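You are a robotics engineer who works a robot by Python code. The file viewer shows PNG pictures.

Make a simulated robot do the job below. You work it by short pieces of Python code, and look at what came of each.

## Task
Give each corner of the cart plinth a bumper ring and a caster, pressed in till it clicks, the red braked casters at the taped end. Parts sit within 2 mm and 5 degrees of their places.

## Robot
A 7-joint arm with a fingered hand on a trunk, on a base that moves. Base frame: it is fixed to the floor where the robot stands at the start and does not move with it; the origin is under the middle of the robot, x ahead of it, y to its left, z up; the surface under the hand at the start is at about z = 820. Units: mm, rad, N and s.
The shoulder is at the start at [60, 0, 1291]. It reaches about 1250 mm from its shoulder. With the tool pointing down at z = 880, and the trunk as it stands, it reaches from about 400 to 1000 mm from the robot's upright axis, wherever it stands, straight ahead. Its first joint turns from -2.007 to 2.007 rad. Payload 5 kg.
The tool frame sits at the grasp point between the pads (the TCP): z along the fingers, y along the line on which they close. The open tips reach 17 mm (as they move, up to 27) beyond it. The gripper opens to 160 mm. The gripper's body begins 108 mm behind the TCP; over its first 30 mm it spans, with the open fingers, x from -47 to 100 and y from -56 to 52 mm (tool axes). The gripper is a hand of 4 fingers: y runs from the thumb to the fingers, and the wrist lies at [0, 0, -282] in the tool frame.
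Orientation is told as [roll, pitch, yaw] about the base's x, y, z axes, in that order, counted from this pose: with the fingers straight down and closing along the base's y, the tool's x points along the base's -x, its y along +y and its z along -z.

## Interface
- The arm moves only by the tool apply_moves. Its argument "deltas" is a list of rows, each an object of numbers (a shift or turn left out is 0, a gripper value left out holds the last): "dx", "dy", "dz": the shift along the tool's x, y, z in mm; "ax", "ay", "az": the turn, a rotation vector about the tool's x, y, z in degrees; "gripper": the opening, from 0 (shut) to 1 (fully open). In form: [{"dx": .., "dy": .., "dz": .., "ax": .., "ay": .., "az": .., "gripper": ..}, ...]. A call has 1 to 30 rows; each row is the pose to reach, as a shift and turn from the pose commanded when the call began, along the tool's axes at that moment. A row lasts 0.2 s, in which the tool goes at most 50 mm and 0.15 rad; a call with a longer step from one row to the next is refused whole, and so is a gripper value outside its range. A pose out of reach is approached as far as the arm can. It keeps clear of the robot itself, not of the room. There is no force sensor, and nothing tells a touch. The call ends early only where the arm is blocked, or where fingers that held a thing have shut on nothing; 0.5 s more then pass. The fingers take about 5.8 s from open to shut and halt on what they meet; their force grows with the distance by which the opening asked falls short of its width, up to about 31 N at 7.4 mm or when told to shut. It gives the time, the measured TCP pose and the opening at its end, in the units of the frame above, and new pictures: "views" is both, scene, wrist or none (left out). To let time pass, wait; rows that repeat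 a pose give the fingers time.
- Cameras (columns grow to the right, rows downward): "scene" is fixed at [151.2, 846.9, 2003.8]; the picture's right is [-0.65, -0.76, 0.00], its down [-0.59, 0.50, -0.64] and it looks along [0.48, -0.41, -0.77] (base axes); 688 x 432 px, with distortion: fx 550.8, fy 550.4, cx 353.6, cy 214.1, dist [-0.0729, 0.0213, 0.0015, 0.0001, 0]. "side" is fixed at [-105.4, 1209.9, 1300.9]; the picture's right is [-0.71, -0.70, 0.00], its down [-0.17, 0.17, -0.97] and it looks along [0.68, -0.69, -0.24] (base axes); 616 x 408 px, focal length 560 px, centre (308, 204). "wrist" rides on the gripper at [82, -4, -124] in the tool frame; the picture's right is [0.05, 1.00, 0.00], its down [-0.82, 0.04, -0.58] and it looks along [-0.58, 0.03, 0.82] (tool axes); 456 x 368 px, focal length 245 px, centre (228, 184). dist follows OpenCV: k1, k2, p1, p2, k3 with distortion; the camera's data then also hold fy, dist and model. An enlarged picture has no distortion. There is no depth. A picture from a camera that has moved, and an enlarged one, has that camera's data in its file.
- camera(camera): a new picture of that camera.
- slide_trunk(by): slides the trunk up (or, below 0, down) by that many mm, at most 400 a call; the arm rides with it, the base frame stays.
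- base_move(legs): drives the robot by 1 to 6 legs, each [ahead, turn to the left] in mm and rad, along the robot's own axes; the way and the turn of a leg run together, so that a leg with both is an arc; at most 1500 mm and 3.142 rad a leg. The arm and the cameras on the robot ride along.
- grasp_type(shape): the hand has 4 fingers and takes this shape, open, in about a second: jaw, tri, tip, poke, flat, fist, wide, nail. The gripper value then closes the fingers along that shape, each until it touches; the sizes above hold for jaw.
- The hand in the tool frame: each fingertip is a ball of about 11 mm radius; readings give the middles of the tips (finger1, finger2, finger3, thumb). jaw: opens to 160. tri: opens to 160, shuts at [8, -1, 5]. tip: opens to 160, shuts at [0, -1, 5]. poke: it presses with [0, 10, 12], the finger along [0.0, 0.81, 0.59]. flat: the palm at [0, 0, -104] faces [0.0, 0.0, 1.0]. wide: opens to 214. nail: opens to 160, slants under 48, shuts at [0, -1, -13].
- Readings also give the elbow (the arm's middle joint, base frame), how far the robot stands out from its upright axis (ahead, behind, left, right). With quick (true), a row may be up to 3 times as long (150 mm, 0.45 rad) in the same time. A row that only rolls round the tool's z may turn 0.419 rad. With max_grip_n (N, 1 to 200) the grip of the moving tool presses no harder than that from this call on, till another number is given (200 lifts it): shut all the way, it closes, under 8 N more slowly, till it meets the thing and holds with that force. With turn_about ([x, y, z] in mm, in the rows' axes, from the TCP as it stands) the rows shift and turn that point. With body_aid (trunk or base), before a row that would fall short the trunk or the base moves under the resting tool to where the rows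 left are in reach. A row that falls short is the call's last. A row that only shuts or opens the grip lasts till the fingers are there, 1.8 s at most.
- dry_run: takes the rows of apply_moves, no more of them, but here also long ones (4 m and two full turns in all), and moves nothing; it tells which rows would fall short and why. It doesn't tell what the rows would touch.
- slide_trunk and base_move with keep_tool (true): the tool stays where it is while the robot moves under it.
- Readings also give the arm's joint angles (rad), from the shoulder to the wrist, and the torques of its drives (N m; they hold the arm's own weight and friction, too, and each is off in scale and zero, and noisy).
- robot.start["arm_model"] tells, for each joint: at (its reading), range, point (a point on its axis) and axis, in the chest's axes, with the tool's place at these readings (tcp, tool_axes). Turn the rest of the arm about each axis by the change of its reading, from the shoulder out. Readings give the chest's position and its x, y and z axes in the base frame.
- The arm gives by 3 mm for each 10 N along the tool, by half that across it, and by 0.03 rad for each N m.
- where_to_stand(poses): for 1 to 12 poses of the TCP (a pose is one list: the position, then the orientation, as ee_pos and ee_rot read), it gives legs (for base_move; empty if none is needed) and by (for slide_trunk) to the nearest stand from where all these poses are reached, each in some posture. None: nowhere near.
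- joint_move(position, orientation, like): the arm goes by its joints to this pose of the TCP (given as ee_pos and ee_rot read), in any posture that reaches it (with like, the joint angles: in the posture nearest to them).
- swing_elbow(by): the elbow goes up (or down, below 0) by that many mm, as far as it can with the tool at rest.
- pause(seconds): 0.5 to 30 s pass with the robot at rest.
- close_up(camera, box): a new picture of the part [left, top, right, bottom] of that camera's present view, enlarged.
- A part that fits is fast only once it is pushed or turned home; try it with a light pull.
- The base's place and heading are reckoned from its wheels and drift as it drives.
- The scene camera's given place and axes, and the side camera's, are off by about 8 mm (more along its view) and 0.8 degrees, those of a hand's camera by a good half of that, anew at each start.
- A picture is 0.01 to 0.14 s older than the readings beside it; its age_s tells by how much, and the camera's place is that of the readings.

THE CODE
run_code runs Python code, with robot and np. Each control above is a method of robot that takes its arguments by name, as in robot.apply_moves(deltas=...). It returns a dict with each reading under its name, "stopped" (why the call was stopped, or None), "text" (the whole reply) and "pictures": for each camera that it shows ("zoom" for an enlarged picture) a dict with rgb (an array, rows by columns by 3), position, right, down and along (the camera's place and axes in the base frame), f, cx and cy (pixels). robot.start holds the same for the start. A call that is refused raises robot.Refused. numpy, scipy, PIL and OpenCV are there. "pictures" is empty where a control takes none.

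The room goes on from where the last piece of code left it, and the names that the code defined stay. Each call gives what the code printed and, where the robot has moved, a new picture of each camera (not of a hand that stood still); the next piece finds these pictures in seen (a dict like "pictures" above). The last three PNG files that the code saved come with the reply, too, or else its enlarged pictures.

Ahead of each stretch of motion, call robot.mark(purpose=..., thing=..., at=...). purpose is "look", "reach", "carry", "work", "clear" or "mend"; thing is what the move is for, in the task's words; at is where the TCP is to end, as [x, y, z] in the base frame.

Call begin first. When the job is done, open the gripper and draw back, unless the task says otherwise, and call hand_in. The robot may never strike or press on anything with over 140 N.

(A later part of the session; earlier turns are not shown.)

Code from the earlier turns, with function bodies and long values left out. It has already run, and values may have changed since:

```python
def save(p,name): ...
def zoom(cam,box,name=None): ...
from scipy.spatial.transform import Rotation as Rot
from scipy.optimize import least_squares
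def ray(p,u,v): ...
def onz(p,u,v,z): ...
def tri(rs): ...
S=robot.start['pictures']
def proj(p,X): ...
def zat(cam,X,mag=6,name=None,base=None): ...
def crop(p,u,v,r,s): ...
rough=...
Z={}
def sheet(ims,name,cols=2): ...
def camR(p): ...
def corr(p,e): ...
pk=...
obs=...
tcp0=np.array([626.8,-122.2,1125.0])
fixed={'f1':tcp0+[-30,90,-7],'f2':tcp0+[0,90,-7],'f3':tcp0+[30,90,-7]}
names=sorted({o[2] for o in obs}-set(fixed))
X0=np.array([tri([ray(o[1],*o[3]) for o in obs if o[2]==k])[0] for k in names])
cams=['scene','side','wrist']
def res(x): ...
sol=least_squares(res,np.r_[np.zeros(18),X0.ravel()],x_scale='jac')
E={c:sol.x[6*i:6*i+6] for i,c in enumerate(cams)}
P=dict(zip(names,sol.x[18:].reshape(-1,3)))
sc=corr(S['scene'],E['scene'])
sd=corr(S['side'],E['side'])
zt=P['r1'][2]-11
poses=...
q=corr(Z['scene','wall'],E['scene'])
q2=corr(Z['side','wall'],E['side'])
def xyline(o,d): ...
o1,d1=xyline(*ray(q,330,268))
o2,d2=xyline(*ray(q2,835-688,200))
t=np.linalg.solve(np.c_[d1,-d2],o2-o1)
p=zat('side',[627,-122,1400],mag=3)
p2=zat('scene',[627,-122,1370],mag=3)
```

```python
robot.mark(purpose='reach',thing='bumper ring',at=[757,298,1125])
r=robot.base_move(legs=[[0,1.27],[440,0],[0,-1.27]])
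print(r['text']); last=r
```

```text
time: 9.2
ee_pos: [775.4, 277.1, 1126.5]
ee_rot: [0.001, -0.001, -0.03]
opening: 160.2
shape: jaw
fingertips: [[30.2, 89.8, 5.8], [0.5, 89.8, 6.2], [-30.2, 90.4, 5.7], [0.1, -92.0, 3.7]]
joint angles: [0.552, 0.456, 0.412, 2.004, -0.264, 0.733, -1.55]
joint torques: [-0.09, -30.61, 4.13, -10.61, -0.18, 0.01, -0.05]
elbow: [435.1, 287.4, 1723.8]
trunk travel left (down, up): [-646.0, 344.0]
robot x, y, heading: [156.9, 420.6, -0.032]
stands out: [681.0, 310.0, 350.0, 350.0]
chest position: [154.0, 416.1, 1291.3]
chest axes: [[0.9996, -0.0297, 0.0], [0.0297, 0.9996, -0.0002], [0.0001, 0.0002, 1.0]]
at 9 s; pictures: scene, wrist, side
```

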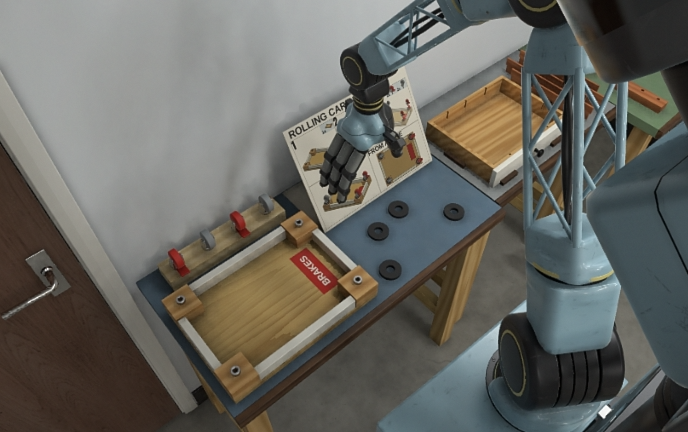

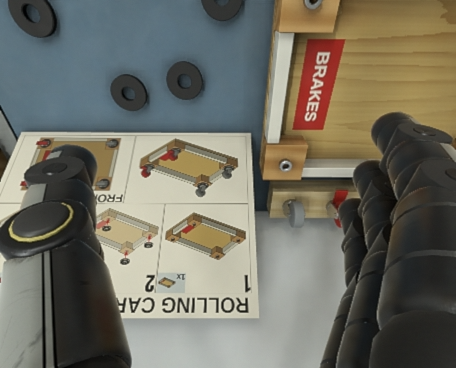

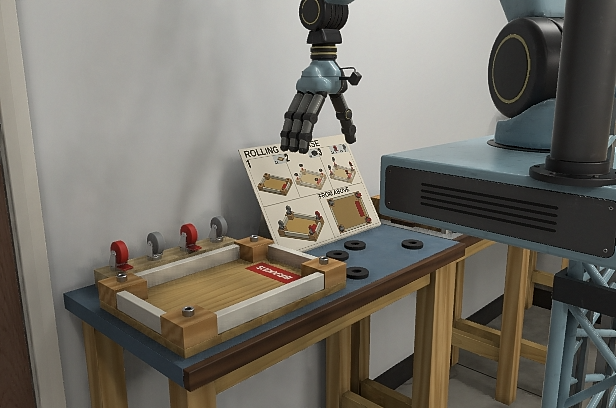

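```python
from scipy.ndimage import map_coordinates, gaussian_filter
TH=np.linspace(0,2*np.pi,360,endpoint=False)
def circ(C,r,dz=0,Rm=np.eye(3)):
    return np.asarray(C)+np.stack([r*np.cos(TH),r*np.sin(TH),np.full_like(TH,dz)],1)@Rm.T
ANG=np.linspace(0,2*np.pi,90,endpoint=False); NN=np.stack([np.cos(ANG),np.sin(ANG)],1)
def support(p,circs,mode):
    hs=[];ps=[]
    for c in circs:
        uv=proj(p,c); d=uv@NN.T; i=d.argmax(0); hs.append(d.max(0)); ps.append(uv[i])
    hs=np.array(hs);ps=np.array(ps); j=hs.argmax(0) if mode=='out' else hs.argmin(0); k=np.arange(len(NN))
    return hs[j,k],ps[j,k]
def edges(g,pts,nn,w,sign):
    t=np.arange(-w,w+.01,0.25)
    Q=pts[:,None,:]+t[None,:,None]*nn[:,None,:]
    prof=map_coordinates(g,[Q[...,1]-.5,Q[...,0]-.5],order=1,mode='nearest')
    d=np.gradient(gaussian_filter(prof,(0,2)),axis=1)*4
    d=np.abs(d) if sign==0 else d*sign
    i=d.argmax(1); k=np.arange(len(pts)); s=d[k,i]
    H,W=g.shape; e=Q[k,i]
    ok=(i>1)&(i<len(t)-2)&(e[:,0]>2)&(e[:,0]<W-2)&(e[:,1]>2)&(e[:,1]<H-2)
    return e,s,ok
RD=dict(R=28.6,r=11.0,h=11.0,c=1.2); SD=dict(R=10.5,r=5.85,c=1.2)
def ringm(C,D=None,Rm=np.eye(3)):
    D=D or RD; R,r,h,c=D['R'],D['r'],D['h'],D['c']
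    return [([circ(C,R-c,0,Rm),circ(C,R,-c,Rm),circ(C,R,-h+c,Rm),circ(C,R-c,-h,Rm)],'out',1),([circ(C,r+c,0,Rm),circ(C,r,-c,Rm),circ(C,r,-h+c,Rm),circ(C,r+c,-h,Rm)],'in',-1)]
def sockm(C,D=None):
    D=D or SD; R,r,c=D['R'],D['r'],D['c']
    return [([circ(C,R-c),circ(C,R,-c)],'out',-1),([circ(C,r+c),circ(C,r,-c)],'in',1)]
def fit(ps,model,x0,ws=(14,7,3,2),chan=2,prior=None,thr=1.5,mask=None):
    if isinstance(ps,dict): ps=[ps]
    gs=[gaussian_filter(p['rgb'][...,chan].astype(float) if not callable(chan) else chan(p['rgb'].astype(float)),0.6) for p in ps]
    x=np.array(x0,float)
    for w in ws:
        M=[]
        for pi,(p,g) in enumerate(zip(ps,gs)):
            for j,(cs,mode,sg) in enumerate(model(x)):
                h,pt=support(p,cs,mode); e,s,ok=edges(g,pt,NN,w,sg); ok&=s>thr
                if mask: ok&=mask(pi,j,e)
                M.append((pi,j,e,ok))
        def rs(x):
            m=model(x); r=[(support(ps[pi],m[j][0],m[j][1])[0]-(e*NN).sum(1))[ok] for pi,j,e,ok in M]
            return np.concatenate(r)
        fs=max(0.4,w/6)
        def rr(x):
            r=rs(x); r=np.sign(r)*fs*np.sqrt(np.log1p((r/fs)**2))
            return np.r_[r,prior(x)] if prior else r
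        s=least_squares(lambda d:rr(x+d),np.zeros(len(x)),diff_step=None,x_scale=1.0,jac=lambda d:np.stack([(rr(x+d+1e-3*v)-rr(x+d-1e-3*v))/2e-3 for v in np.eye(len(x))],1),max_nfev=25)
        x=x+s.x
    r=rs(x)
    ims=[]
    for pi,p in enumerate(ps):
        im=p['rgb'].copy()
        for cs,mode,sg in model(x):
            for u,v in support(p,cs,mode)[1]:
                if 0<=u<im.shape[1] and 0<=v<im.shape[0]: im[int(v),int(u)]=(0,255,0)
        ims.append(im)
    return x,dict(n=len(r),inl=int((abs(r)<0.7).sum()),med=round(float(np.median(abs(r))),2)),ims
def ontop(p,uv,z): return onz(p,uv[0],uv[1],z)
# dimensions from the fixed cameras (height held)
for cam in ['scene','side']:
  for k in ['r1','r4']:
    p=corr(Z[cam,k],E[cam]); z=P[k][2]
    x,i,ims=fit(p,lambda x:ringm([x[0],x[1],z],dict(R=x[2],r=x[3],h=x[4],c=1.2))[:2 if cam=='scene' else 1],[*P[k][:2],28.6,11,11],ws=(5,3,2)); print(cam,k,x,i)
  for k in ['sA','sB','sC','sD']:
    p=corr(Z[cam,k],E[cam]); z=P[k][2]
    x,i,ims=fit(p,lambda x:sockm([x[0],x[1],z],dict(R=x[2],r=x[3],c=1.2)),[*P[k][:2],10.5,5.85],ws=(4,3,2)); print(cam,k,x,i)
W1=seen['wrist']
def zpx(cam,u,v,mag=6):
    H,W=S[cam]['rgb'].shape[:2]; w,h=W/mag/2,H/mag/2
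    u=min(max(u,w),W-w); v=min(max(v,h),H-h)
    return zoom(cam,[float(u-w),float(v-h),float(u+w),float(v+h)])
for k,uv in dict(r1=(128,93),r2=(184,80),sA=(286,165),r4=(32,16),r3=(222,2),sB=(313,2)).items():
    Z['w1',k]=zpx('wrist',*uv); print(k,onz(W1,*uv,P[k][2])-P[k])
sheet([Z['w1',k] for k in ['r1','r2','sA','r4','r3','sB']],'a.png',3)
Z['scene','hand1']=zat('scene',[775,300,1130],mag=5); Z['side','hand1']=zat('side',[775,277,1130],mag=5)
sheet([Z['scene','hand1'],Z['side','hand1']],'b.png')
```

```text
scene r1 [808.23 109.36  28.99  10.9   10.8 ] {'n': 156, 'inl': 143, 'med': 0.06}
scene r4 [701.17  -2.05  28.93  10.95  10.86] {'n': 153, 'inl': 144, 'med': 0.05}
scene sA [908.84 374.14  10.34   5.84] {'n': 180, 'inl': 150, 'med': 0.24}
scene sB [679.19 371.15   9.53   6.7 ] {'n': 163, 'inl': 161, 'med': 0.1}
scene sC [674.61 721.32  10.32   5.91] {'n': 180, 'inl': 140, 'med': 0.28}
scene sD [905.46 724.05  10.34   5.88] {'n': 180, 'inl': 133, 'med': 0.29}
side r1 [808.45 109.74  28.96  11.06  10.94] {'n': 90, 'inl': 90, 'med': 0.02}
side r4 [701.36  -1.96  28.96  10.74  10.95] {'n': 90, 'inl': 90, 'med': 0.02}
side sA [910.47 373.65  10.41   5.58] {'n': 173, 'inl': 135, 'med': 0.25}
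side sB [679.21 370.23  10.42   5.71] {'n': 180, 'inl': 152, 'med': 0.2}
side sC [675.21 720.31  10.53   5.76] {'n': 180, 'inl': 150, 'med': 0.23}
side sD [906.76 723.86  10.48   5.66] {'n': 179, 'inl': 162, 'med': 0.21}
r1 [3.28 1.34 0.  ]
r2 [1.34 2.51 0.  ]
sA [1.01 5.91 0.  ]
r4 [ 6.68 -0.73  0.  ]
r3 [10.25  3.57  0.  ]
sB [5.98 5.15 0.  ]
at 9 s; pictures: a.png, b.png
```

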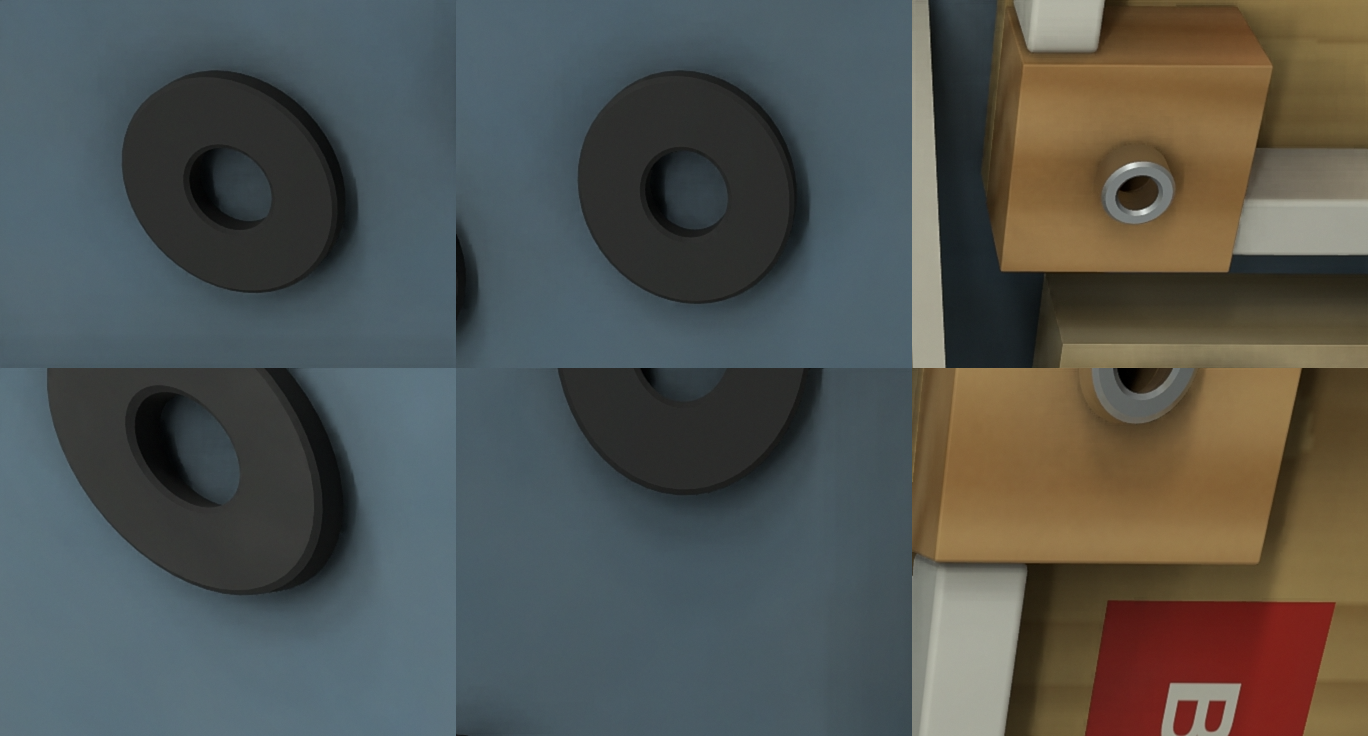

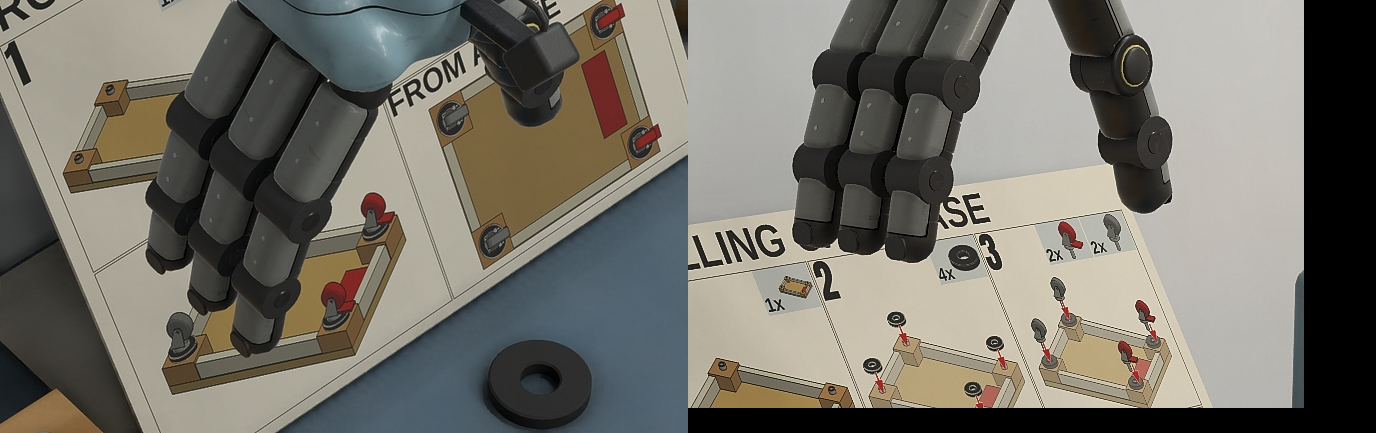

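```python
RD.update(R=29.0,r=10.95,h=10.95); SD.update(R=10.45,r=5.8)
OB=[]   # (cam, view, key, vector in camera frame, sigma_dir(rad), sigma_range(rel))
VW={}
def pose_of(p): return np.array(p['position'],float),camR(p)
def addfit(cam,view,k,p,X0,kind,ws=(14,7,3,2),sd=None,sr=None,add=True):
    mdl=(lambda x:ringm(x)[:1]) if kind=='ring' else sockm
    o=p['position']; d0=np.linalg.norm(X0-o)
    x,i,ims=fit(p,mdl,X0,ws=ws,prior=lambda x:[(np.linalg.norm(x-o)/d0-1)/(0.01 if kind=='ring' else 0.002)])
    o,R=pose_of(p)
    if add:
        VW[view]=(o,R)
        OB.append((cam,view,k,R.T@(x-o),(sd or (0.25 if kind=='ring' else 0.5))/p['f'],sr or (0.002 if kind=='ring' else 0.05)))
    print(view,k,x,i); return ims[0]
def addpt(cam,view,k,p,uv,s):
    VW[view]=pose_of(p); OB.append((cam,view,k,np.array([(uv[0]-p['cx'])/p['f'],(uv[1]-p['cy'])/p['f'],1]),s/p['f'],None))
ims=[]
for cam,p,k,uv,s in obs:
    if k[0]=='s' or k in('r1','r2','r3','r4'):
        v='w0' if cam=='wrist' else cam
        ims.append(addfit(cam,v,k,p,onz(p,*uv,P[k][2]) if cam=='wrist' else p['position']+ray(p,*uv)[1]*np.linalg.norm(P[k]-p['position']),'ring' if k[0]=='r' else 'sock',ws=(6,3,2) if k[0]=='r' else (2,2)))
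for k,uv in dict(r1=(228,187),r2=(228,191),sA=(226,193),r4=(184,78),r3=(224,-15),sB=(230,-8)).items():
    p=Z['w1',k]; ims.append(addfit('wrist','w1',k,p,onz(p,*uv,P[k][2]),'ring' if k[0]=='r' else 'sock',ws=(10,5,3,2) if k!='sA' else (3,2),sd=1 if k in('r3','sB') else None,sr=0.01 if k=='r3' else None))
sheet(ims[-8:],'a.png',4)
FX={}
for cam,p,k,uv,s in obs:
    if k in fixed: addpt(cam,cam,k,p,uv,2.5); FX[k]=('w',fixed[k])
    elif k[:2] in('ax','bl','pe') or k=='rackBL': addpt(cam,cam,k,p,uv,2.0)
R0=np.diag([-1.,1,-1])
def toolR(rpy): return Rot.from_euler('xyz',rpy).as_matrix()@R0
Rt=toolR(last['ee_rot'])
for k,t,a,b in [('g1',0,(255,331),(910-688,237)),('g2',1,(211,291),(862-688,230)),('g3',2,(168,250),(817-688,225)),('g4',3,(533,102),(1142-688,188))]:
    FX[k]=('o',np.array(last['ee_pos'])+Rt@np.array(last['fingertips'][t])); addpt('scene','scene',k,Z['scene','hand1'],a,4); addpt('side','side',k,Z['side','hand1'],b,4)
BA={'P':{k:v.copy() for k,v in P.items()},'x':{}}
def drift(d,o,R):
    Rz=Rot.from_euler('z',d[2]).as_matrix(); c=np.array([157,420,0.]); return c+Rz@(o-c)+[d[0],d[1],0],Rz@R
def campose(cam,view,o,R,G):
    e=G[cam]+G.get('n_'+str(view),0); o=o+R@e[:3]; R=R@Rot.from_rotvec(e[3:]).as_matrix()
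    if cam!='wrist' or view=='w0': o,R=drift(G['drift'],o,R)
    return o,R
def runBA(verbose=True):
    blocks={'scene':np.array([5,5,8,.009,.009,.009]),'side':np.array([5,5,8,.009,.009,.009]),'wrist':0.6*np.array([5,5,8,.009,.009,.009]),'drift':np.array([10,10,.02]),'scale':np.array([.005]),'ff':np.array([.002,.002,.002])}
    for v in VW:
        if v not in('scene','side'): blocks['n_'+v]=np.array([.3,.3,.3,.001,.001,.001])
    ks=sorted({o[2] for o in OB}-set(FX))
    x0=np.concatenate([BA['x'].get(b,np.zeros(len(s)))/s for b,s in blocks.items()]+[BA['P'][k] for k in ks]); n=sum(len(s) for s in blocks.values())
    def un(x):
        G={};i=0
        for b,s in blocks.items(): G[b]=x[i:i+len(s)]*s; i+=len(s)
        return G,dict(zip(ks,x[n:].reshape(-1,3)))
    def rs(x,det=False):
        G,Q=un(x); r=[]; cp={}
        for k,(f,X) in FX.items(): Q[k]=X if f=='o' else drift(G['drift'],X,np.eye(3))[0]
        for cam,view,k,v,sd,sr in OB:
            if view not in cp: cp[view]=campose(cam,view,*VW[view],G)
            o,R=cp[view]; c=R.T@(Q[k]-o); c[2]/=1+G['ff'][cams.index(cam)]
            e=list((c[:2]/c[2]-v[:2]/v[2])/sd)+[(c[2]/v[2]-1-G['scale'][0])/sr if sr else 0]
            if det and max(np.abs(e))>2.5: print('  res',view,k,np.array(e))
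            r+=e
        for g in (['sA','sB','sC','sD'],['r1','r2','r3','r4']):
            zz=np.array([Q[k][2] for k in g]); r+=list((zz-zz.mean())/0.05)
        return np.r_[r,x[:n]]
    s=least_squares(rs,x0,loss='soft_l1',f_scale=2.5)
    G,Q=un(s.x); BA['x']=G; BA['P'].update(Q)
    sig=np.sqrt(np.diag(np.linalg.inv(s.jac.T@s.jac)))
    if verbose:
        rs(s.x,True); print('cost',s.cost)
        for b in ['scene','side','wrist']: print(b,G[b][:3],np.degrees(G[b][3:]))
        print('drift',G['drift'][:2],np.degrees(G['drift'][2]),'scale%',G['scale']*100,G['ff']*100)
        for j,k in enumerate(ks):
            if k[0] in 'src' and k!='rackBL': print(k,Q[k],sig[n+3*j:n+3*j+3])
def fix(cam,p,view=None):
    q=dict(p); o,R=campose(cam,view,*pose_of(p),BA['x']); q['position']=o; q['right'],q['down'],q['along']=R.T
    s=1+BA['x']['ff'][cams.index(cam)]; q['f']=p['f']*s
    if 'fy' in q: q['fy']=p['fy']*s
    return q
runBA()
```

```text
scene sA [920.71 377.92 893.94] {'n': 180, 'inl': 141, 'med': 0.25}
scene sB [690.68 374.64 891.29] {'n': 180, 'inl': 132, 'med': 0.17}
scene sC [685.14 724.65 891.74] {'n': 180, 'inl': 149, 'med': 0.29}
scene sD [915.77 727.96 893.65] {'n': 180, 'inl': 133, 'med': 0.24}
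scene r1 [821.31 112.65 835.25] {'n': 90, 'inl': 90, 'med': 0.23}
scene r2 [800.26 206.81 834.93] {'n': 90, 'inl': 90, 'med': 0.23}
scene r3 [688.67 266.3  833.33] {'n': 90, 'inl': 90, 'med': 0.21}
scene r4 [715.24  -0.1  833.19] {'n': 90, 'inl': 90, 'med': 0.24}
side sA [910.33 370.38 895.59] {'n': 172, 'inl': 119, 'med': 0.3}
side sB [679.51 367.04 895.89] {'n': 180, 'inl': 141, 'med': 0.25}
side sC [674.74 716.23 892.41] {'n': 180, 'inl': 157, 'med': 0.23}
side sD [906.25 719.56 891.89] {'n': 179, 'inl': 151, 'med': 0.25}
side r1 [810.75 104.13 838.86] {'n': 90, 'inl': 87, 'med': 0.23}
side r2 [790.69 196.84 837.48] {'n': 72, 'inl': 66, 'med': 0.25}
side r3 [673.41 262.93 840.14] {'n': 60, 'inl': 59, 'med': 0.22}
side r4 [704.42  -8.42 839.75] {'n': 90, 'inl': 89, 'med': 0.23}
w0 r1 [807.25 110.89 831.36] {'n': 90, 'inl': 90, 'med': 0.01}
w0 r4 [700.17  -1.69 832.36] {'n': 90, 'inl': 90, 'med': 0.03}
w1 r1 [811.82 112.77 833.96] {'n': 89, 'inl': 82, 'med': 0.04}
w1 r2 [790.73 207.13 833.69] {'n': 90, 'inl': 87, 'med': 0.04}
w1 sA [913.42 380.3  888.48] {'n': 180, 'inl': 138, 'med': 0.28}
w1 r4 [705.12   0.91 835.52] {'n': 56, 'inl': 53, 'med': 0.23}
w1 r3 [678.85 266.81 834.43] {'n': 36, 'inl': 34, 'med': 0.24}
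w1 sB [681.23 377.01 888.21] {'n': 79, 'inl': 44, 'med': 0.48}
  res side r3 [0.43 0.11 2.63]
cost 17.005352528746656
scene [ 2.31 -3.32 -0.96] [-0.52  0.35 -0.28]
side [-1.05  0.31 -1.61] [-0.32  0.02  0.35]
wrist [-2.52 -1.87  2.73] [-0.09  0.26  0.08]
drift [5.68 1.8 ] 0.05754666800948742 scale% [-0.11] [-0.02 -0.07 -0.01]
r1 [812.65 112.53 830.95] [1.21 1.37 1.27]
r2 [791.49 206.63 830.95] [1.09 1.2  1.27]
r3 [679.79 266.13 830.95] [1.02 1.14 1.27]
r4 [706.35   0.18 830.94] [1.33 1.63 1.27]
sA [911.61 378.43 889.93] [1.2  1.12 1.14]
sB [681.96 374.7  889.92] [1.02 1.07 1.14]
sC [676.31 724.15 889.92] [1.55 1.44 1.15]
sD [906.1  727.8  889.92] [1.69 1.55 1.15]
at 9 s; pictures: a.png
```

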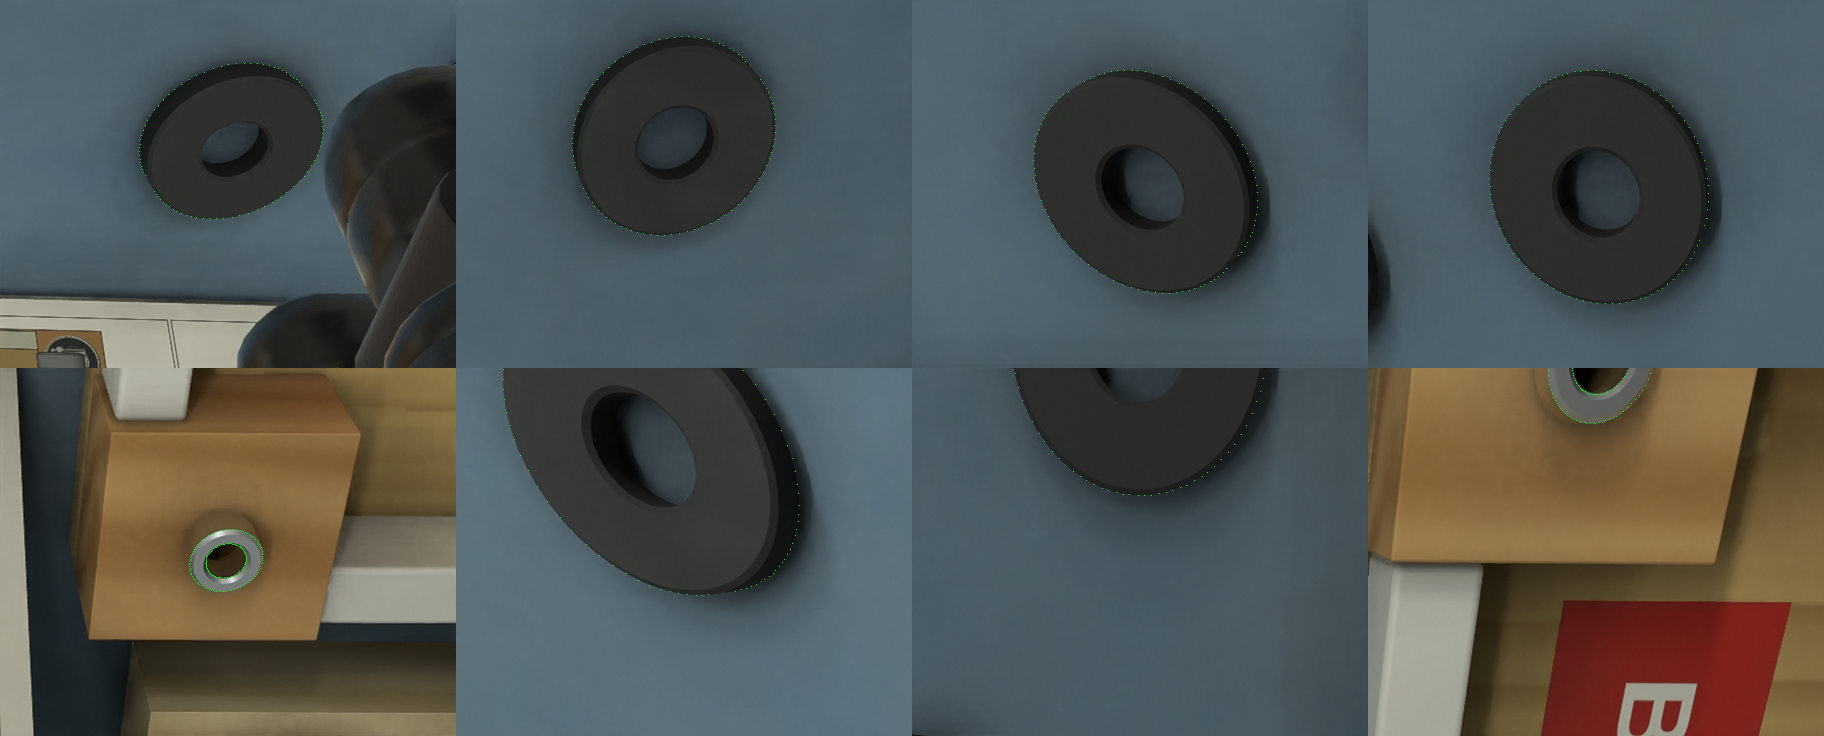

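```python
from scipy.spatial.transform import Slerp
def TR(yaw,lean=0,roll=0):
    "lean>0: wrist goes toward the tool's +x (camera side)"
    return Rot.from_euler('z',yaw,degrees=True).as_matrix()@Rot.from_euler('y',-lean,degrees=True).as_matrix()@Rot.from_euler('x',roll,degrees=True).as_matrix()@R0
CMD={'p':np.array(last['ee_pos']),'R':toolR(last['ee_rot'])}
def row(p,R,g=None):
    d=CMD['R'].T@(np.array(p,float)-CMD['p']); a=np.degrees(Rot.from_matrix(CMD['R'].T@R).as_rotvec())
    o=dict(zip(['dx','dy','dz','ax','ay','az'],[float(v) for v in np.r_[d,a]]))
    if g is not None: o['gripper']=float(g/160)
    return o
def plan(pts,R=None,v=40,w=6.5,acc=12,blend=40,turn=(0,1),vend=None):
    "smooth path through pts from the commanded pose; v mm and w deg per row"
    R=CMD['R'] if R is None else R
    W=[CMD['p']]+[np.array(p,float) for p in pts]; C=[W[0]]
    for i in range(1,len(W)-1):
        a,b=W[i-1]-W[i],W[i+1]-W[i]; la,lb=np.linalg.norm(a),np.linalg.norm(b)
        A=W[i]+a*min(blend/la,.5); B=W[i]+b*min(blend*1.5/lb,.5)
        C+=[(1-t)**2*A+2*t*(1-t)*W[i]+t*t*B for t in np.linspace(0,1,15)]
    C=np.array(C+[W[-1]]); s=np.r_[0,np.cumsum(np.linalg.norm(np.diff(C,axis=0),axis=1))]; L=max(s[-1],1e-6)
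    rv=Rot.from_matrix(R@CMD['R'].T).as_rotvec(); ang=np.degrees(np.linalg.norm(rv))
    ss=np.linspace(0,L,600); m=(ss[1:]+ss[:-1])/2
    def fr(x):
        t=np.clip((x/L-turn[0])/(turn[1]-turn[0]),0,1); return 0.5*t+0.5*t*t*(3-2*t)
    vv=np.minimum(v,np.minimum(np.sqrt(2*acc*m),np.sqrt(2*(vend or acc)*(L-m))))
    dt=np.maximum(np.diff(ss)/vv,np.diff(fr(ss))*ang/w); T=np.r_[0,np.cumsum(dt)]
    n=max(1,int(np.ceil(T[-1]))); sk=np.interp(np.arange(1,n+1)*T[-1]/n,T,ss)
    return [(np.array([np.interp(x,s,C[:,j]) for j in range(3)]),Rot.from_rotvec(rv*fr(x)).as_matrix()@CMD['R']) for x in sk]
def show(r):
    print('t',r['time'],'stopped',r['stopped'],'pos',r['ee_pos'],'rot',np.degrees(r['ee_rot']),'open',r['opening'],'err',np.array(r['ee_pos'])-CMD['p'])
    print('  tips',r['fingertips'],'\n  q',r['joint angles'],'tq',r['joint torques'])
def run(path,g=None,**kw):
    global last
    gs=g if isinstance(g,list) else [g]*len(path)
    assert len(path)<=30,len(path)
    r=robot.apply_moves(deltas=[row(p,R,gg) for (p,R),gg in zip(path,gs)],**kw)
    CMD['p'],CMD['R']=path[-1][0].copy(),path[-1][1].copy(); last=r; show(r)
    if r['stopped'] or 'short' in r['text']: print(r['text'])
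    return r
for nm,seq in {'r3':[([680,266,900],TR(50))],'B':[([680,266,950],TR(50)),([682,375,930],TR(91))],'c1-B':[([1015,680,980],TR(0,7)),([682,375,960],TR(91,7)),([682,375,930],TR(91,7))],'c3-A':[([1015,500,980],TR(0,7)),([912,378,980],TR(91,7)),([912,378,930],TR(91,7))],'r4':[([706,0,850],TR(40))]}.items():
    print(nm,robot.dry_run(deltas=[row(*a) for a in seq])['text'])
AM=robot.start['arm_model']
def fk(q):
    R=np.eye(3);t=np.zeros(3);J=[];pts=[]
    for i in range(7):
        a=np.array(AM['axis'][i]);a/=np.linalg.norm(a);p=np.array(AM['point'][i]); J.append((R@a,R@p+t))
        Ri=Rot.from_rotvec(a*(q[i]-AM['at'][i])).as_matrix(); t=R@(p-Ri@p)+t; R=R@Ri
    return R@np.array(AM['tcp'])+t,R@np.array(AM['tool_axes']).T,J
def ik(p,R,q3,dz=0):
    Rc=np.array(last['chest axes']).T; pc=np.array(last['chest position'])+[0,0,dz]
    def f(q):
        a,b,_=fk(q); return np.r_[(Rc@a+pc-p)/300,Rot.from_matrix(Rc@b@R.T).as_rotvec(),q[2]-q3]
    return least_squares(f,last['joint angles']).x
for dz in [0,-150]:
    for nm,p,R in [('r3',[680,266,847],TR(50)),('B',[682,375,900],TR(50)),('Bc',[682,375,930],TR(91,7)),('Ac',[912,378,930],TR(91,7)),('Cc',[676,724,930],TR(91,7)),('c1',[1015,680,900],TR(0,7))]:
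        print(dz,nm,ik(np.array(p),R,0.41,dz))
```

```text
r3 every row is in reach
fingertips at the last pose, as now bent (base frame): [[592.0, 300.0, 894.0], [611.0, 323.0, 894.0], [630.0, 346.0, 894.0], [751.0, 206.0, 896.0]]
B every row is in reach
fingertips at the last pose, as now bent (base frame): [[593.0, 343.0, 924.0], [592.0, 373.0, 924.0], [592.0, 403.0, 924.0], [774.0, 376.0, 926.0]]
c1-B every row is in reach
fingertips at the last pose, as now bent (base frame): [[593.0, 344.0, 920.0], [592.0, 374.0, 924.0], [592.0, 403.0, 928.0], [774.0, 377.0, 926.0]]
c3-A every row is in reach
fingertips at the last pose, as now bent (base frame): [[823.0, 347.0, 920.0], [822.0, 377.0, 924.0], [822.0, 406.0, 927.0], [1004.0, 380.0, 926.0]]
r4 every row is in reach
fingertips at the last pose, as now bent (base frame): [[625.0, 49.0, 844.0], [648.0, 68.0, 844.0], [671.0, 88.0, 844.0], [765.0, -71.0, 845.0]]
0 r3 [ 0.65  0.92  0.41  2.2  -1.37  0.33 -1.5 ]
0 B [ 0.42  0.79  0.41  2.28 -1.18  0.31 -1.43]
0 Bc [ 0.49  0.72  0.41  2.28 -0.62  0.26 -2.75]
0 Ac [ 0.36  0.94  0.41  1.68 -0.36  0.62 -3.  ]
0 Cc [-0.22  0.77  0.41  2.12 -0.64  0.29 -2.06]
0 c1 [-0.13  1.13  0.41  1.29 -0.63  0.73 -0.84]
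-150 r3 [ 0.63  0.58  0.41  2.26 -0.58  0.41 -2.21]
-150 B [ 0.41  0.44  0.41  2.3  -0.39  0.46 -2.16]
-150 Bc [ 0.49  0.39  0.41  2.28 -0.06  0.52 -3.24]
-150 Ac [ 0.36  0.71  0.41  1.68 -0.2   0.81 -3.1 ]
-150 Cc [-0.22  0.47  0.41  2.13 -0.16  0.52 -2.47]
-150 c1 [-0.13  0.93  0.41  1.32 -0.49  0.87 -0.94]
at 9 s; pictures: scene, wrist, side
```

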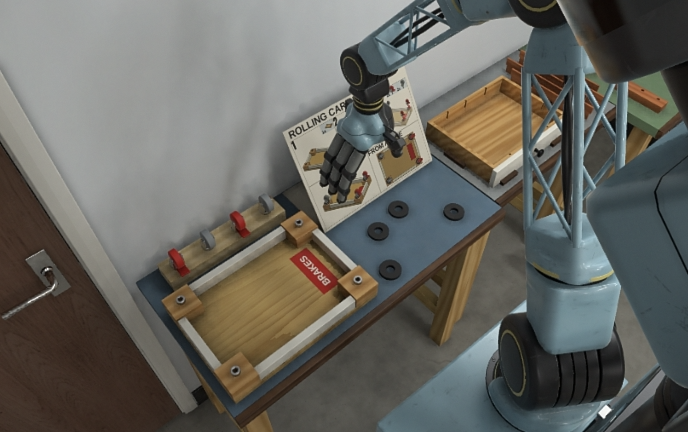

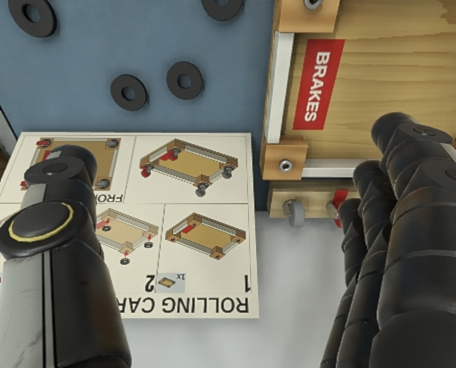

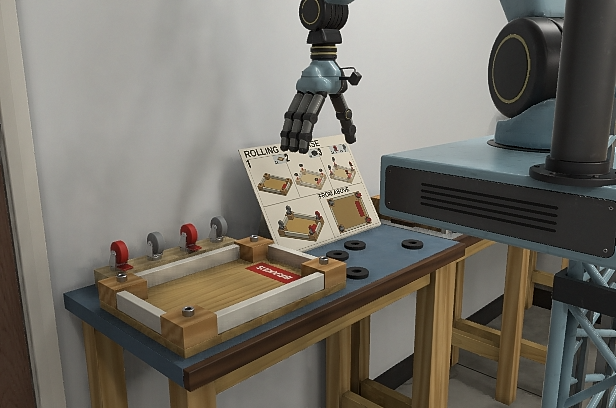

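```python
robot.mark(purpose='reach',thing='bumper ring',at=[680,266,847])
r=robot.grasp_type(shape='tip'); show(r)
path=plan([[680,266,960],[680,266,912]],TR(50),v=21,turn=(0,.8)); print(len(path))
r=run(path,g=76)
```

```text
t 10.1 stopped None pos [775.6, 277.4, 1126.4] rot [ 0.06 -0.06 -1.6 ] open 160.2 err [ 0.2  0.3 -0.1]
  tips [[30.1, 123.4, -12.8], [0.5, 89.8, 6.2], [-29.6, 123.6, -12.4], [0.6, -93.3, 4.2]] 
  q [0.55, 0.456, 0.412, 2.004, -0.264, 0.733, -1.55] tq [1.25, -30.2, 3.99, -10.58, 0.1, 0.14, -0.17]
14
t 13.4 stopped None pos [680.6, 265.6, 911.5] rot [ 0.   -0.06 50.02] open 76.2 err [ 0.6 -0.4 -0.5]
  tips [[30.0, 116.3, -7.7], [-0.7, 48.6, 6.2], [-30.7, 125.4, -14.9], [-0.1, -50.7, 3.5]] 
  q [0.527, 0.744, 0.278, 2.232, -0.794, 0.26, -2.018] tq [-0.82, -35.48, 2.12, -3.02, -0.22, 0.2, 0.02]
at 13 s; pictures: scene, wrist, side
```

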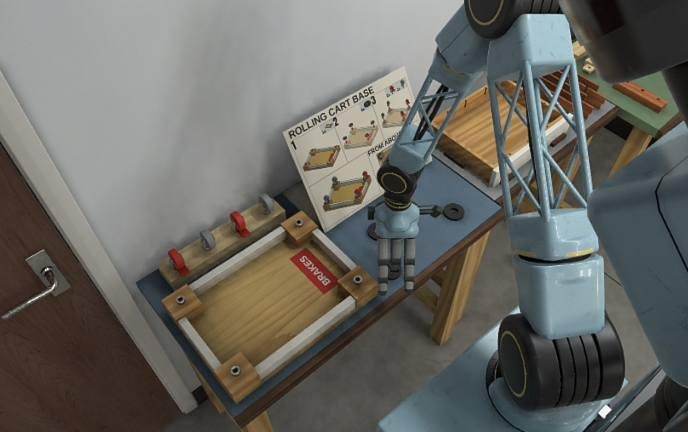

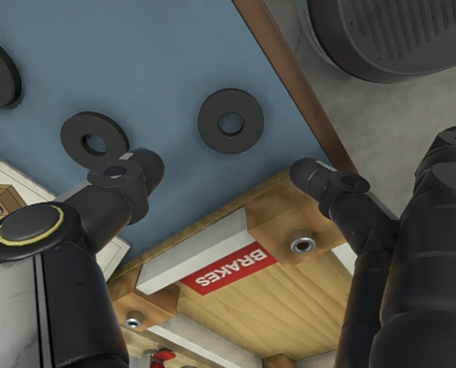

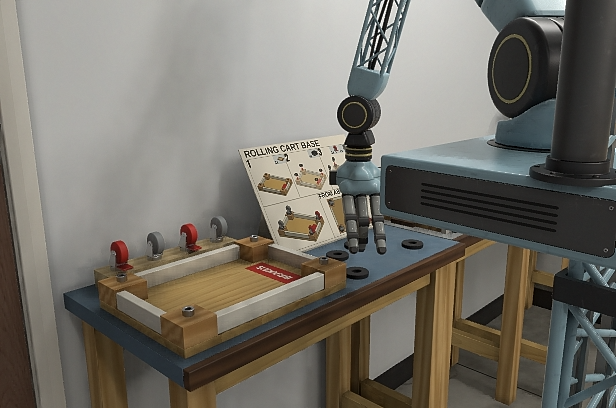

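```python
NV=[1]
def wz(X,rad,base):
    "wrist close-up around a 3D point with radius rad (mm)"
    q=fix('wrist',base); X=np.array(X,float)
    uv=proj(q,np.vstack([circ(X,rad),circ(X,rad,-11)])); lo,hi=uv.min(0),uv.max(0); c=(lo+hi)/2
    mag=min(6,456/(hi[0]-lo[0]+8),368/(hi[1]-lo[1]+8)); return zpx('wrist',*c,mag=max(mag,1.0))
def look(keys,name='a.png',ba=True):
    NV[0]+=1; v='w%d'%NV[0]; base=robot.camera(camera='wrist')['pictures']['wrist']; ims=[]
    for k in keys:
        X=BA['P'][k]; ring=k[0]=='r'; p=wz(X,32 if ring else 14,base); Z[v,k]=p
        q=fix('wrist',p); X0=p['position']+camR(p)@(camR(q).T@(X-q['position']))
        ims.append(addfit('wrist',v,k,p,X0,'ring' if ring else 'sock',ws=(20,10,5,3,2),sd=0.4 if ring else 0.7,sr=None if ring else 0.01))
    if name: sheet(ims,name,3)
    if ba: runBA()
    return v,ims
v,_=look(['r3','r2','sB','sA'])
p=zat('side',[660,300,890],mag=5); p2=zat('scene',[640,320,900],mag=5); p3=zpx('wrist',135,175,5); p4=zpx('wrist',320,185,5)
sheet([p,p2,p3,p4],'b.png')
```

```text
w2 r3 [679.53 265.85 833.78] {'n': 90, 'inl': 90, 'med': 0.02}
w2 r2 [791.27 206.26 834.52] {'n': 68, 'inl': 64, 'med': 0.21}
w2 sB [681.71 374.97 892.76] {'n': 178, 'inl': 117, 'med': 0.48}
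w2 sA [911.33 378.09 893.24] {'n': 180, 'inl': 135, 'med': 0.34}
  res side r3 [0.65 0.25 2.76]
cost 19.693213986163798
scene [ 3.74 -3.62 -0.03] [-0.54  0.29 -0.31]
side [ 0.58  0.2  -0.73] [-0.33 -0.05  0.34]
wrist [-2.16 -1.86  3.38] [-0.15  0.26  0.01]
drift [6.37 1.64] 0.07052506512342716 scale% [-0.19] [-0.01 -0.06 -0.01]
r1 [813.71 112.63 830.87] [0.66 0.73 0.87]
r2 [792.43 206.67 830.89] [0.61 0.63 0.86]
r3 [680.75 265.85 830.86] [0.63 0.57 0.86]
r4 [707.59   0.25 830.86] [0.8  0.77 0.87]
sA [912.18 378.45 889.93] [0.82 0.81 0.8 ]
sB [682.75 374.46 889.93] [0.73 0.61 0.8 ]
sC [676.65 723.6  889.93] [1.46 0.98 0.8 ]
sD [906.33 727.57 889.93] [1.57 1.14 0.8 ]
at 13 s; pictures: a.png, b.png
```

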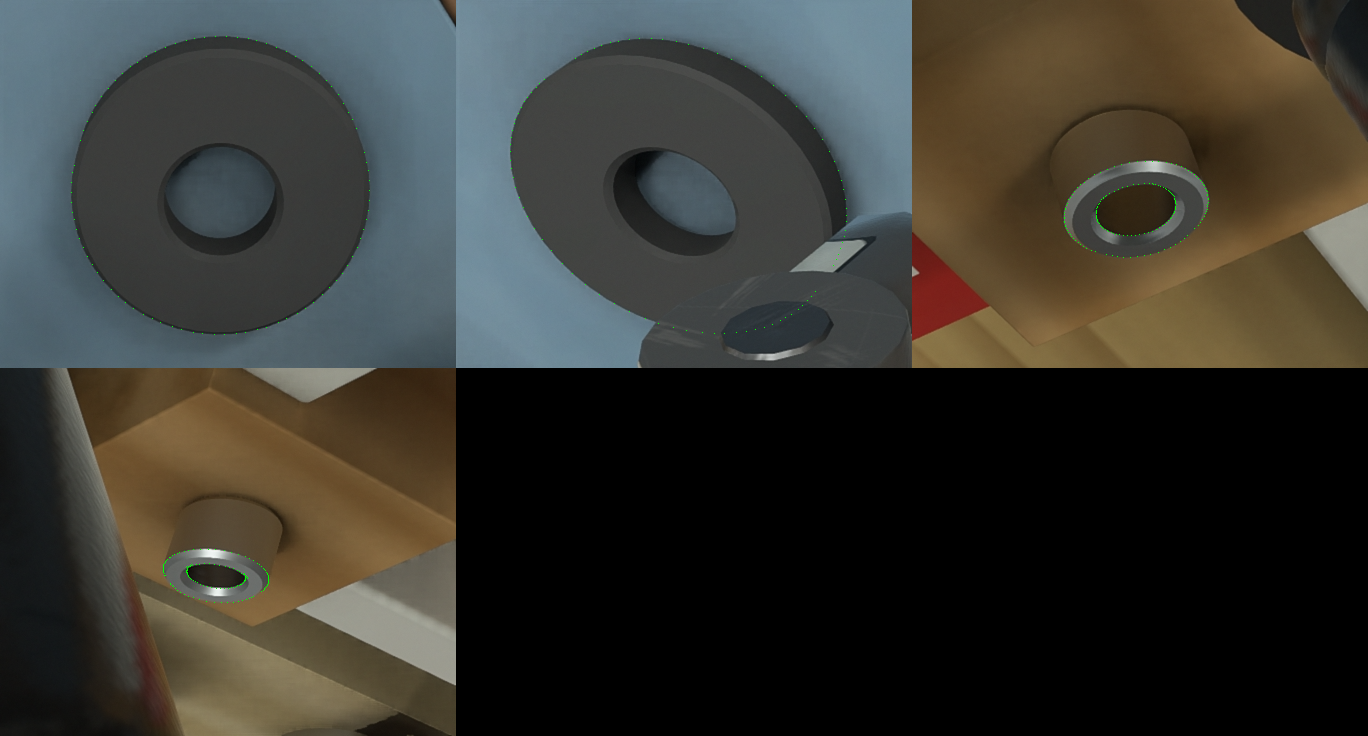

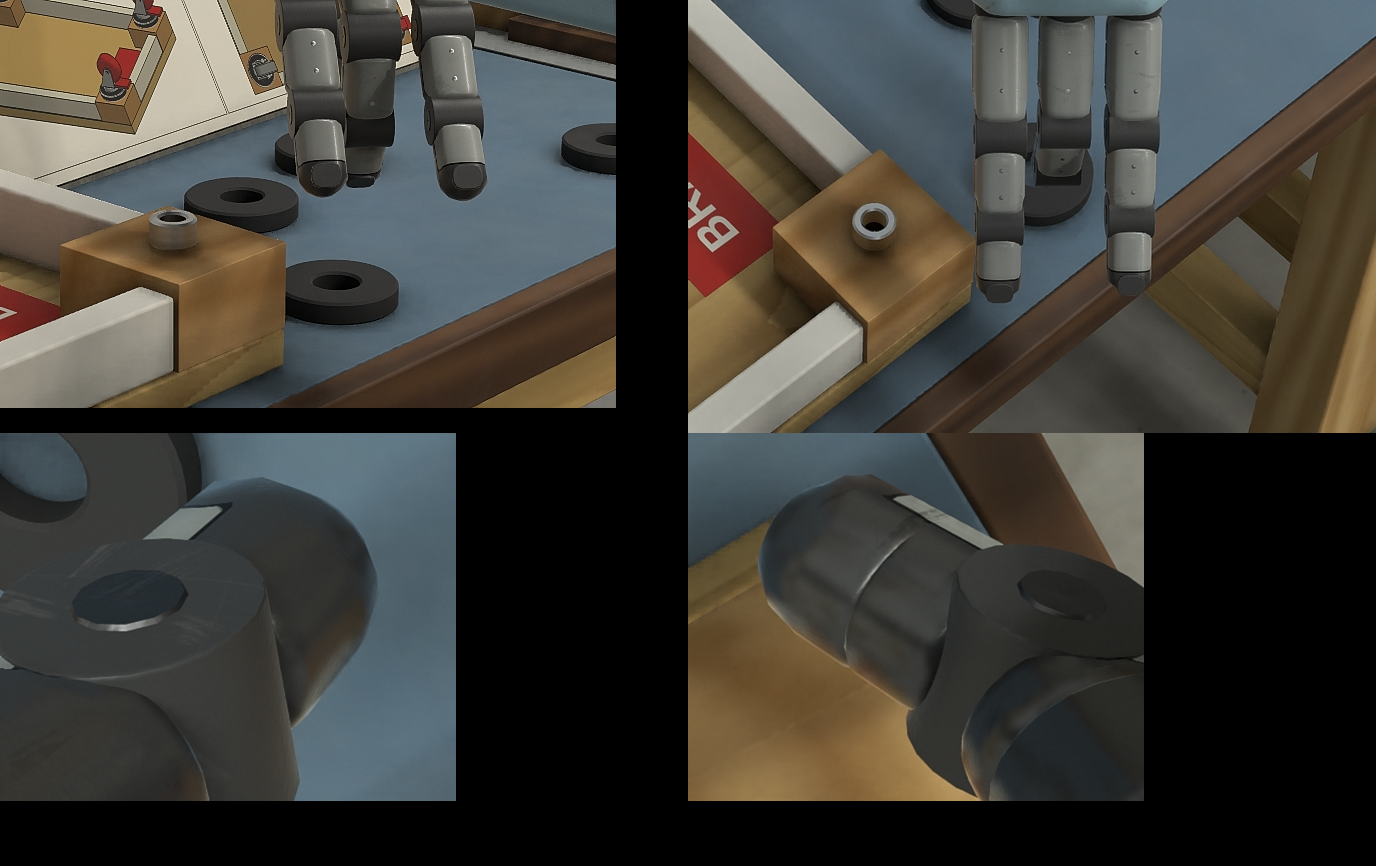

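```python
PM=np.array([0,-1.0,4.9])   # middle of the pinch in tool axes
OFF=np.array([0.4,-0.3,-0.4])  # measured minus commanded
Rg=TR(66,0,1.9); g=np.r_[BA['P']['r3'][:2],831.1]-Rg@PM-OFF
path=plan([g+[0,0,25],g],Rg,v=18,acc=6,vend=3,turn=(0,.55)); print(len(path),g)
r=run(path)
r=run([path[-1]],g=0,max_grip_n=10)
p=zat('side',[680,266,835],mag=6); p2=zpx('wrist',228,175,2)
sheet([p,p2],'a.png')
```

```text
9 [679.58 266.49 836.43]
t 15.4 stopped None pos [680.1, 266.1, 838.2] rot [ 1.38 -0.23 66.  ] open 75.6 err [ 0.52 -0.39  1.77]
  tips [[29.3, 122.1, -12.7], [-0.7, 48.6, 6.2], [-30.7, 125.4, -14.9], [-0.1, -50.7, 3.5]] 
  q [0.476, 0.899, 0.211, 2.168, -0.967, 0.194, -2.133] tq [1.6, -32.29, 0.51, -1.39, 0.08, 1.25, -0.04]
t 17.9 stopped None pos [682.5, 264.9, 840.2] rot [ 1.03 -0.23 66.12] open 50.9 err [ 2.92 -1.59  3.77]
  tips [[30.4, 112.4, -5.0], [0.1, 28.8, 6.1], [-29.8, 110.2, -4.5], [-0.7, -45.1, 3.2]] 
  q [0.464, 0.895, 0.199, 2.171, -0.972, 0.183, -2.126] tq [1.08, -33.05, 1.62, -0.5, 0.11, 0.82, 0.1]
at 18 s; pictures: scene, wrist, side, a.png
```

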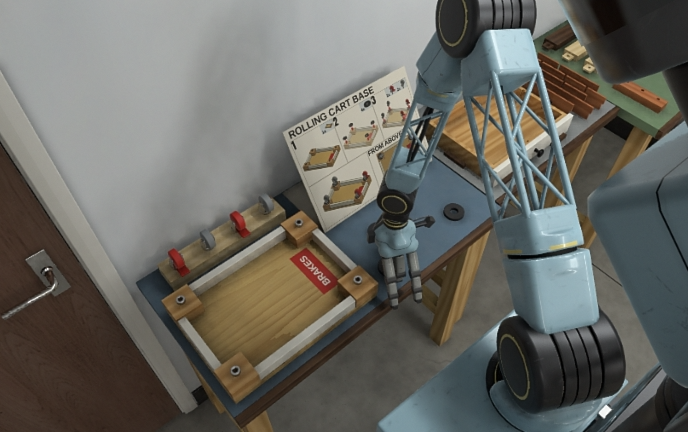

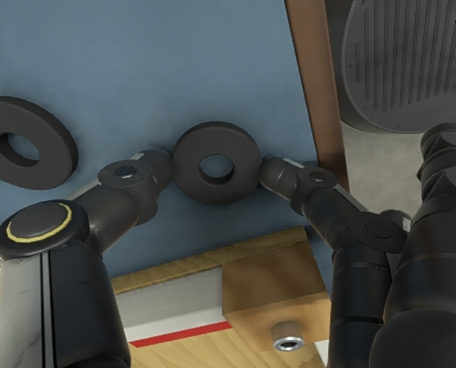

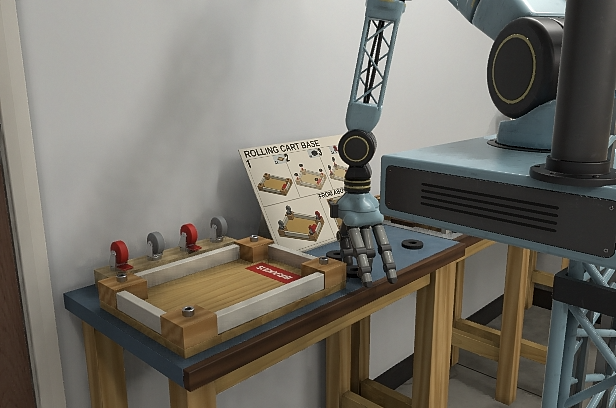

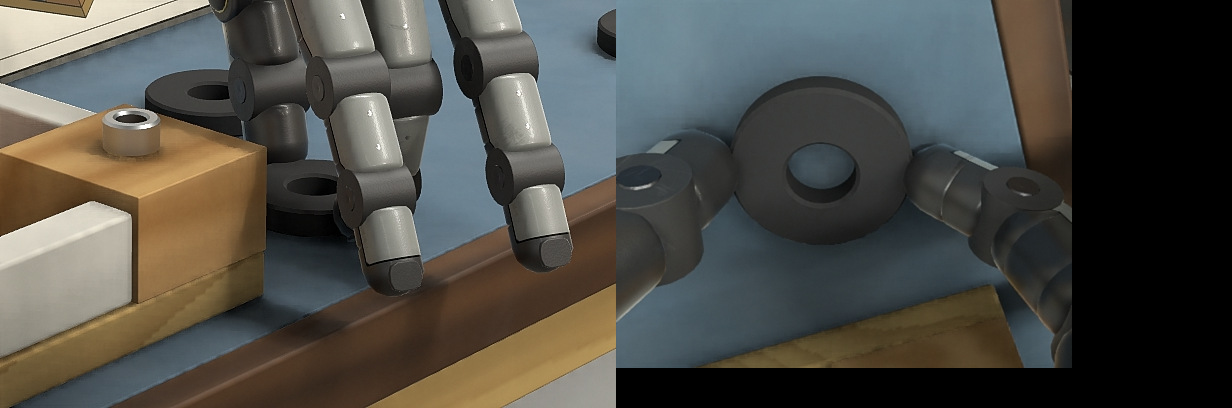

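```python
def held_ring(name='a.png',X0=None):
    base=robot.camera(camera='wrist')['pictures']['wrist']
    Rt=toolR(last['ee_rot']); tp=np.array(last['ee_pos']); t=np.array(last['fingertips'])
    if X0 is None: X0=tp+Rt@((t[1]+t[3])/2+[0,.5,3])
    p=fix('wrist',wz(X0,35,base))
    x,i,ims=fit(p,lambda x:ringm(x),X0,ws=(25,14,7))
    x,i,ims=fit(p,lambda x:ringm(x[:3],Rm=Rot.from_rotvec(np.radians([x[3],x[4],0])).as_matrix()),np.r_[x,0,0],ws=(10,5,3,2))
    Rm=Rot.from_rotvec(np.radians([x[3],x[4],0])).as_matrix()
    print('ring top',x,i,'in tool',Rt.T@(x[:3]-tp),'axis',np.degrees(Rt.T@Rm[:,2])[:2])
    if name: sheet(ims,name,1)
    return x,Rm,ims
x,Rm,ims=held_ring(None)
p3=zpx('wrist',155,170,6); p4=zpx('wrist',275,175,6); p5=zat('scene',[690,260,835])
p6=zat('side',[680,266,835]); im,_=crop(p6,330,200,110,3)
sheet([ims[0],p3,p4],'a.png',3); sheet([p5,im],'b.png')
```

```text
ring top [690.67 262.15 830.08   0.53  -0.18] {'n': 156, 'inl': 139, 'med': 0.25} in tool [-0.76 -8.76  9.97] axis [0.33 0.98]
at 18 s; pictures: a.png, b.png
```

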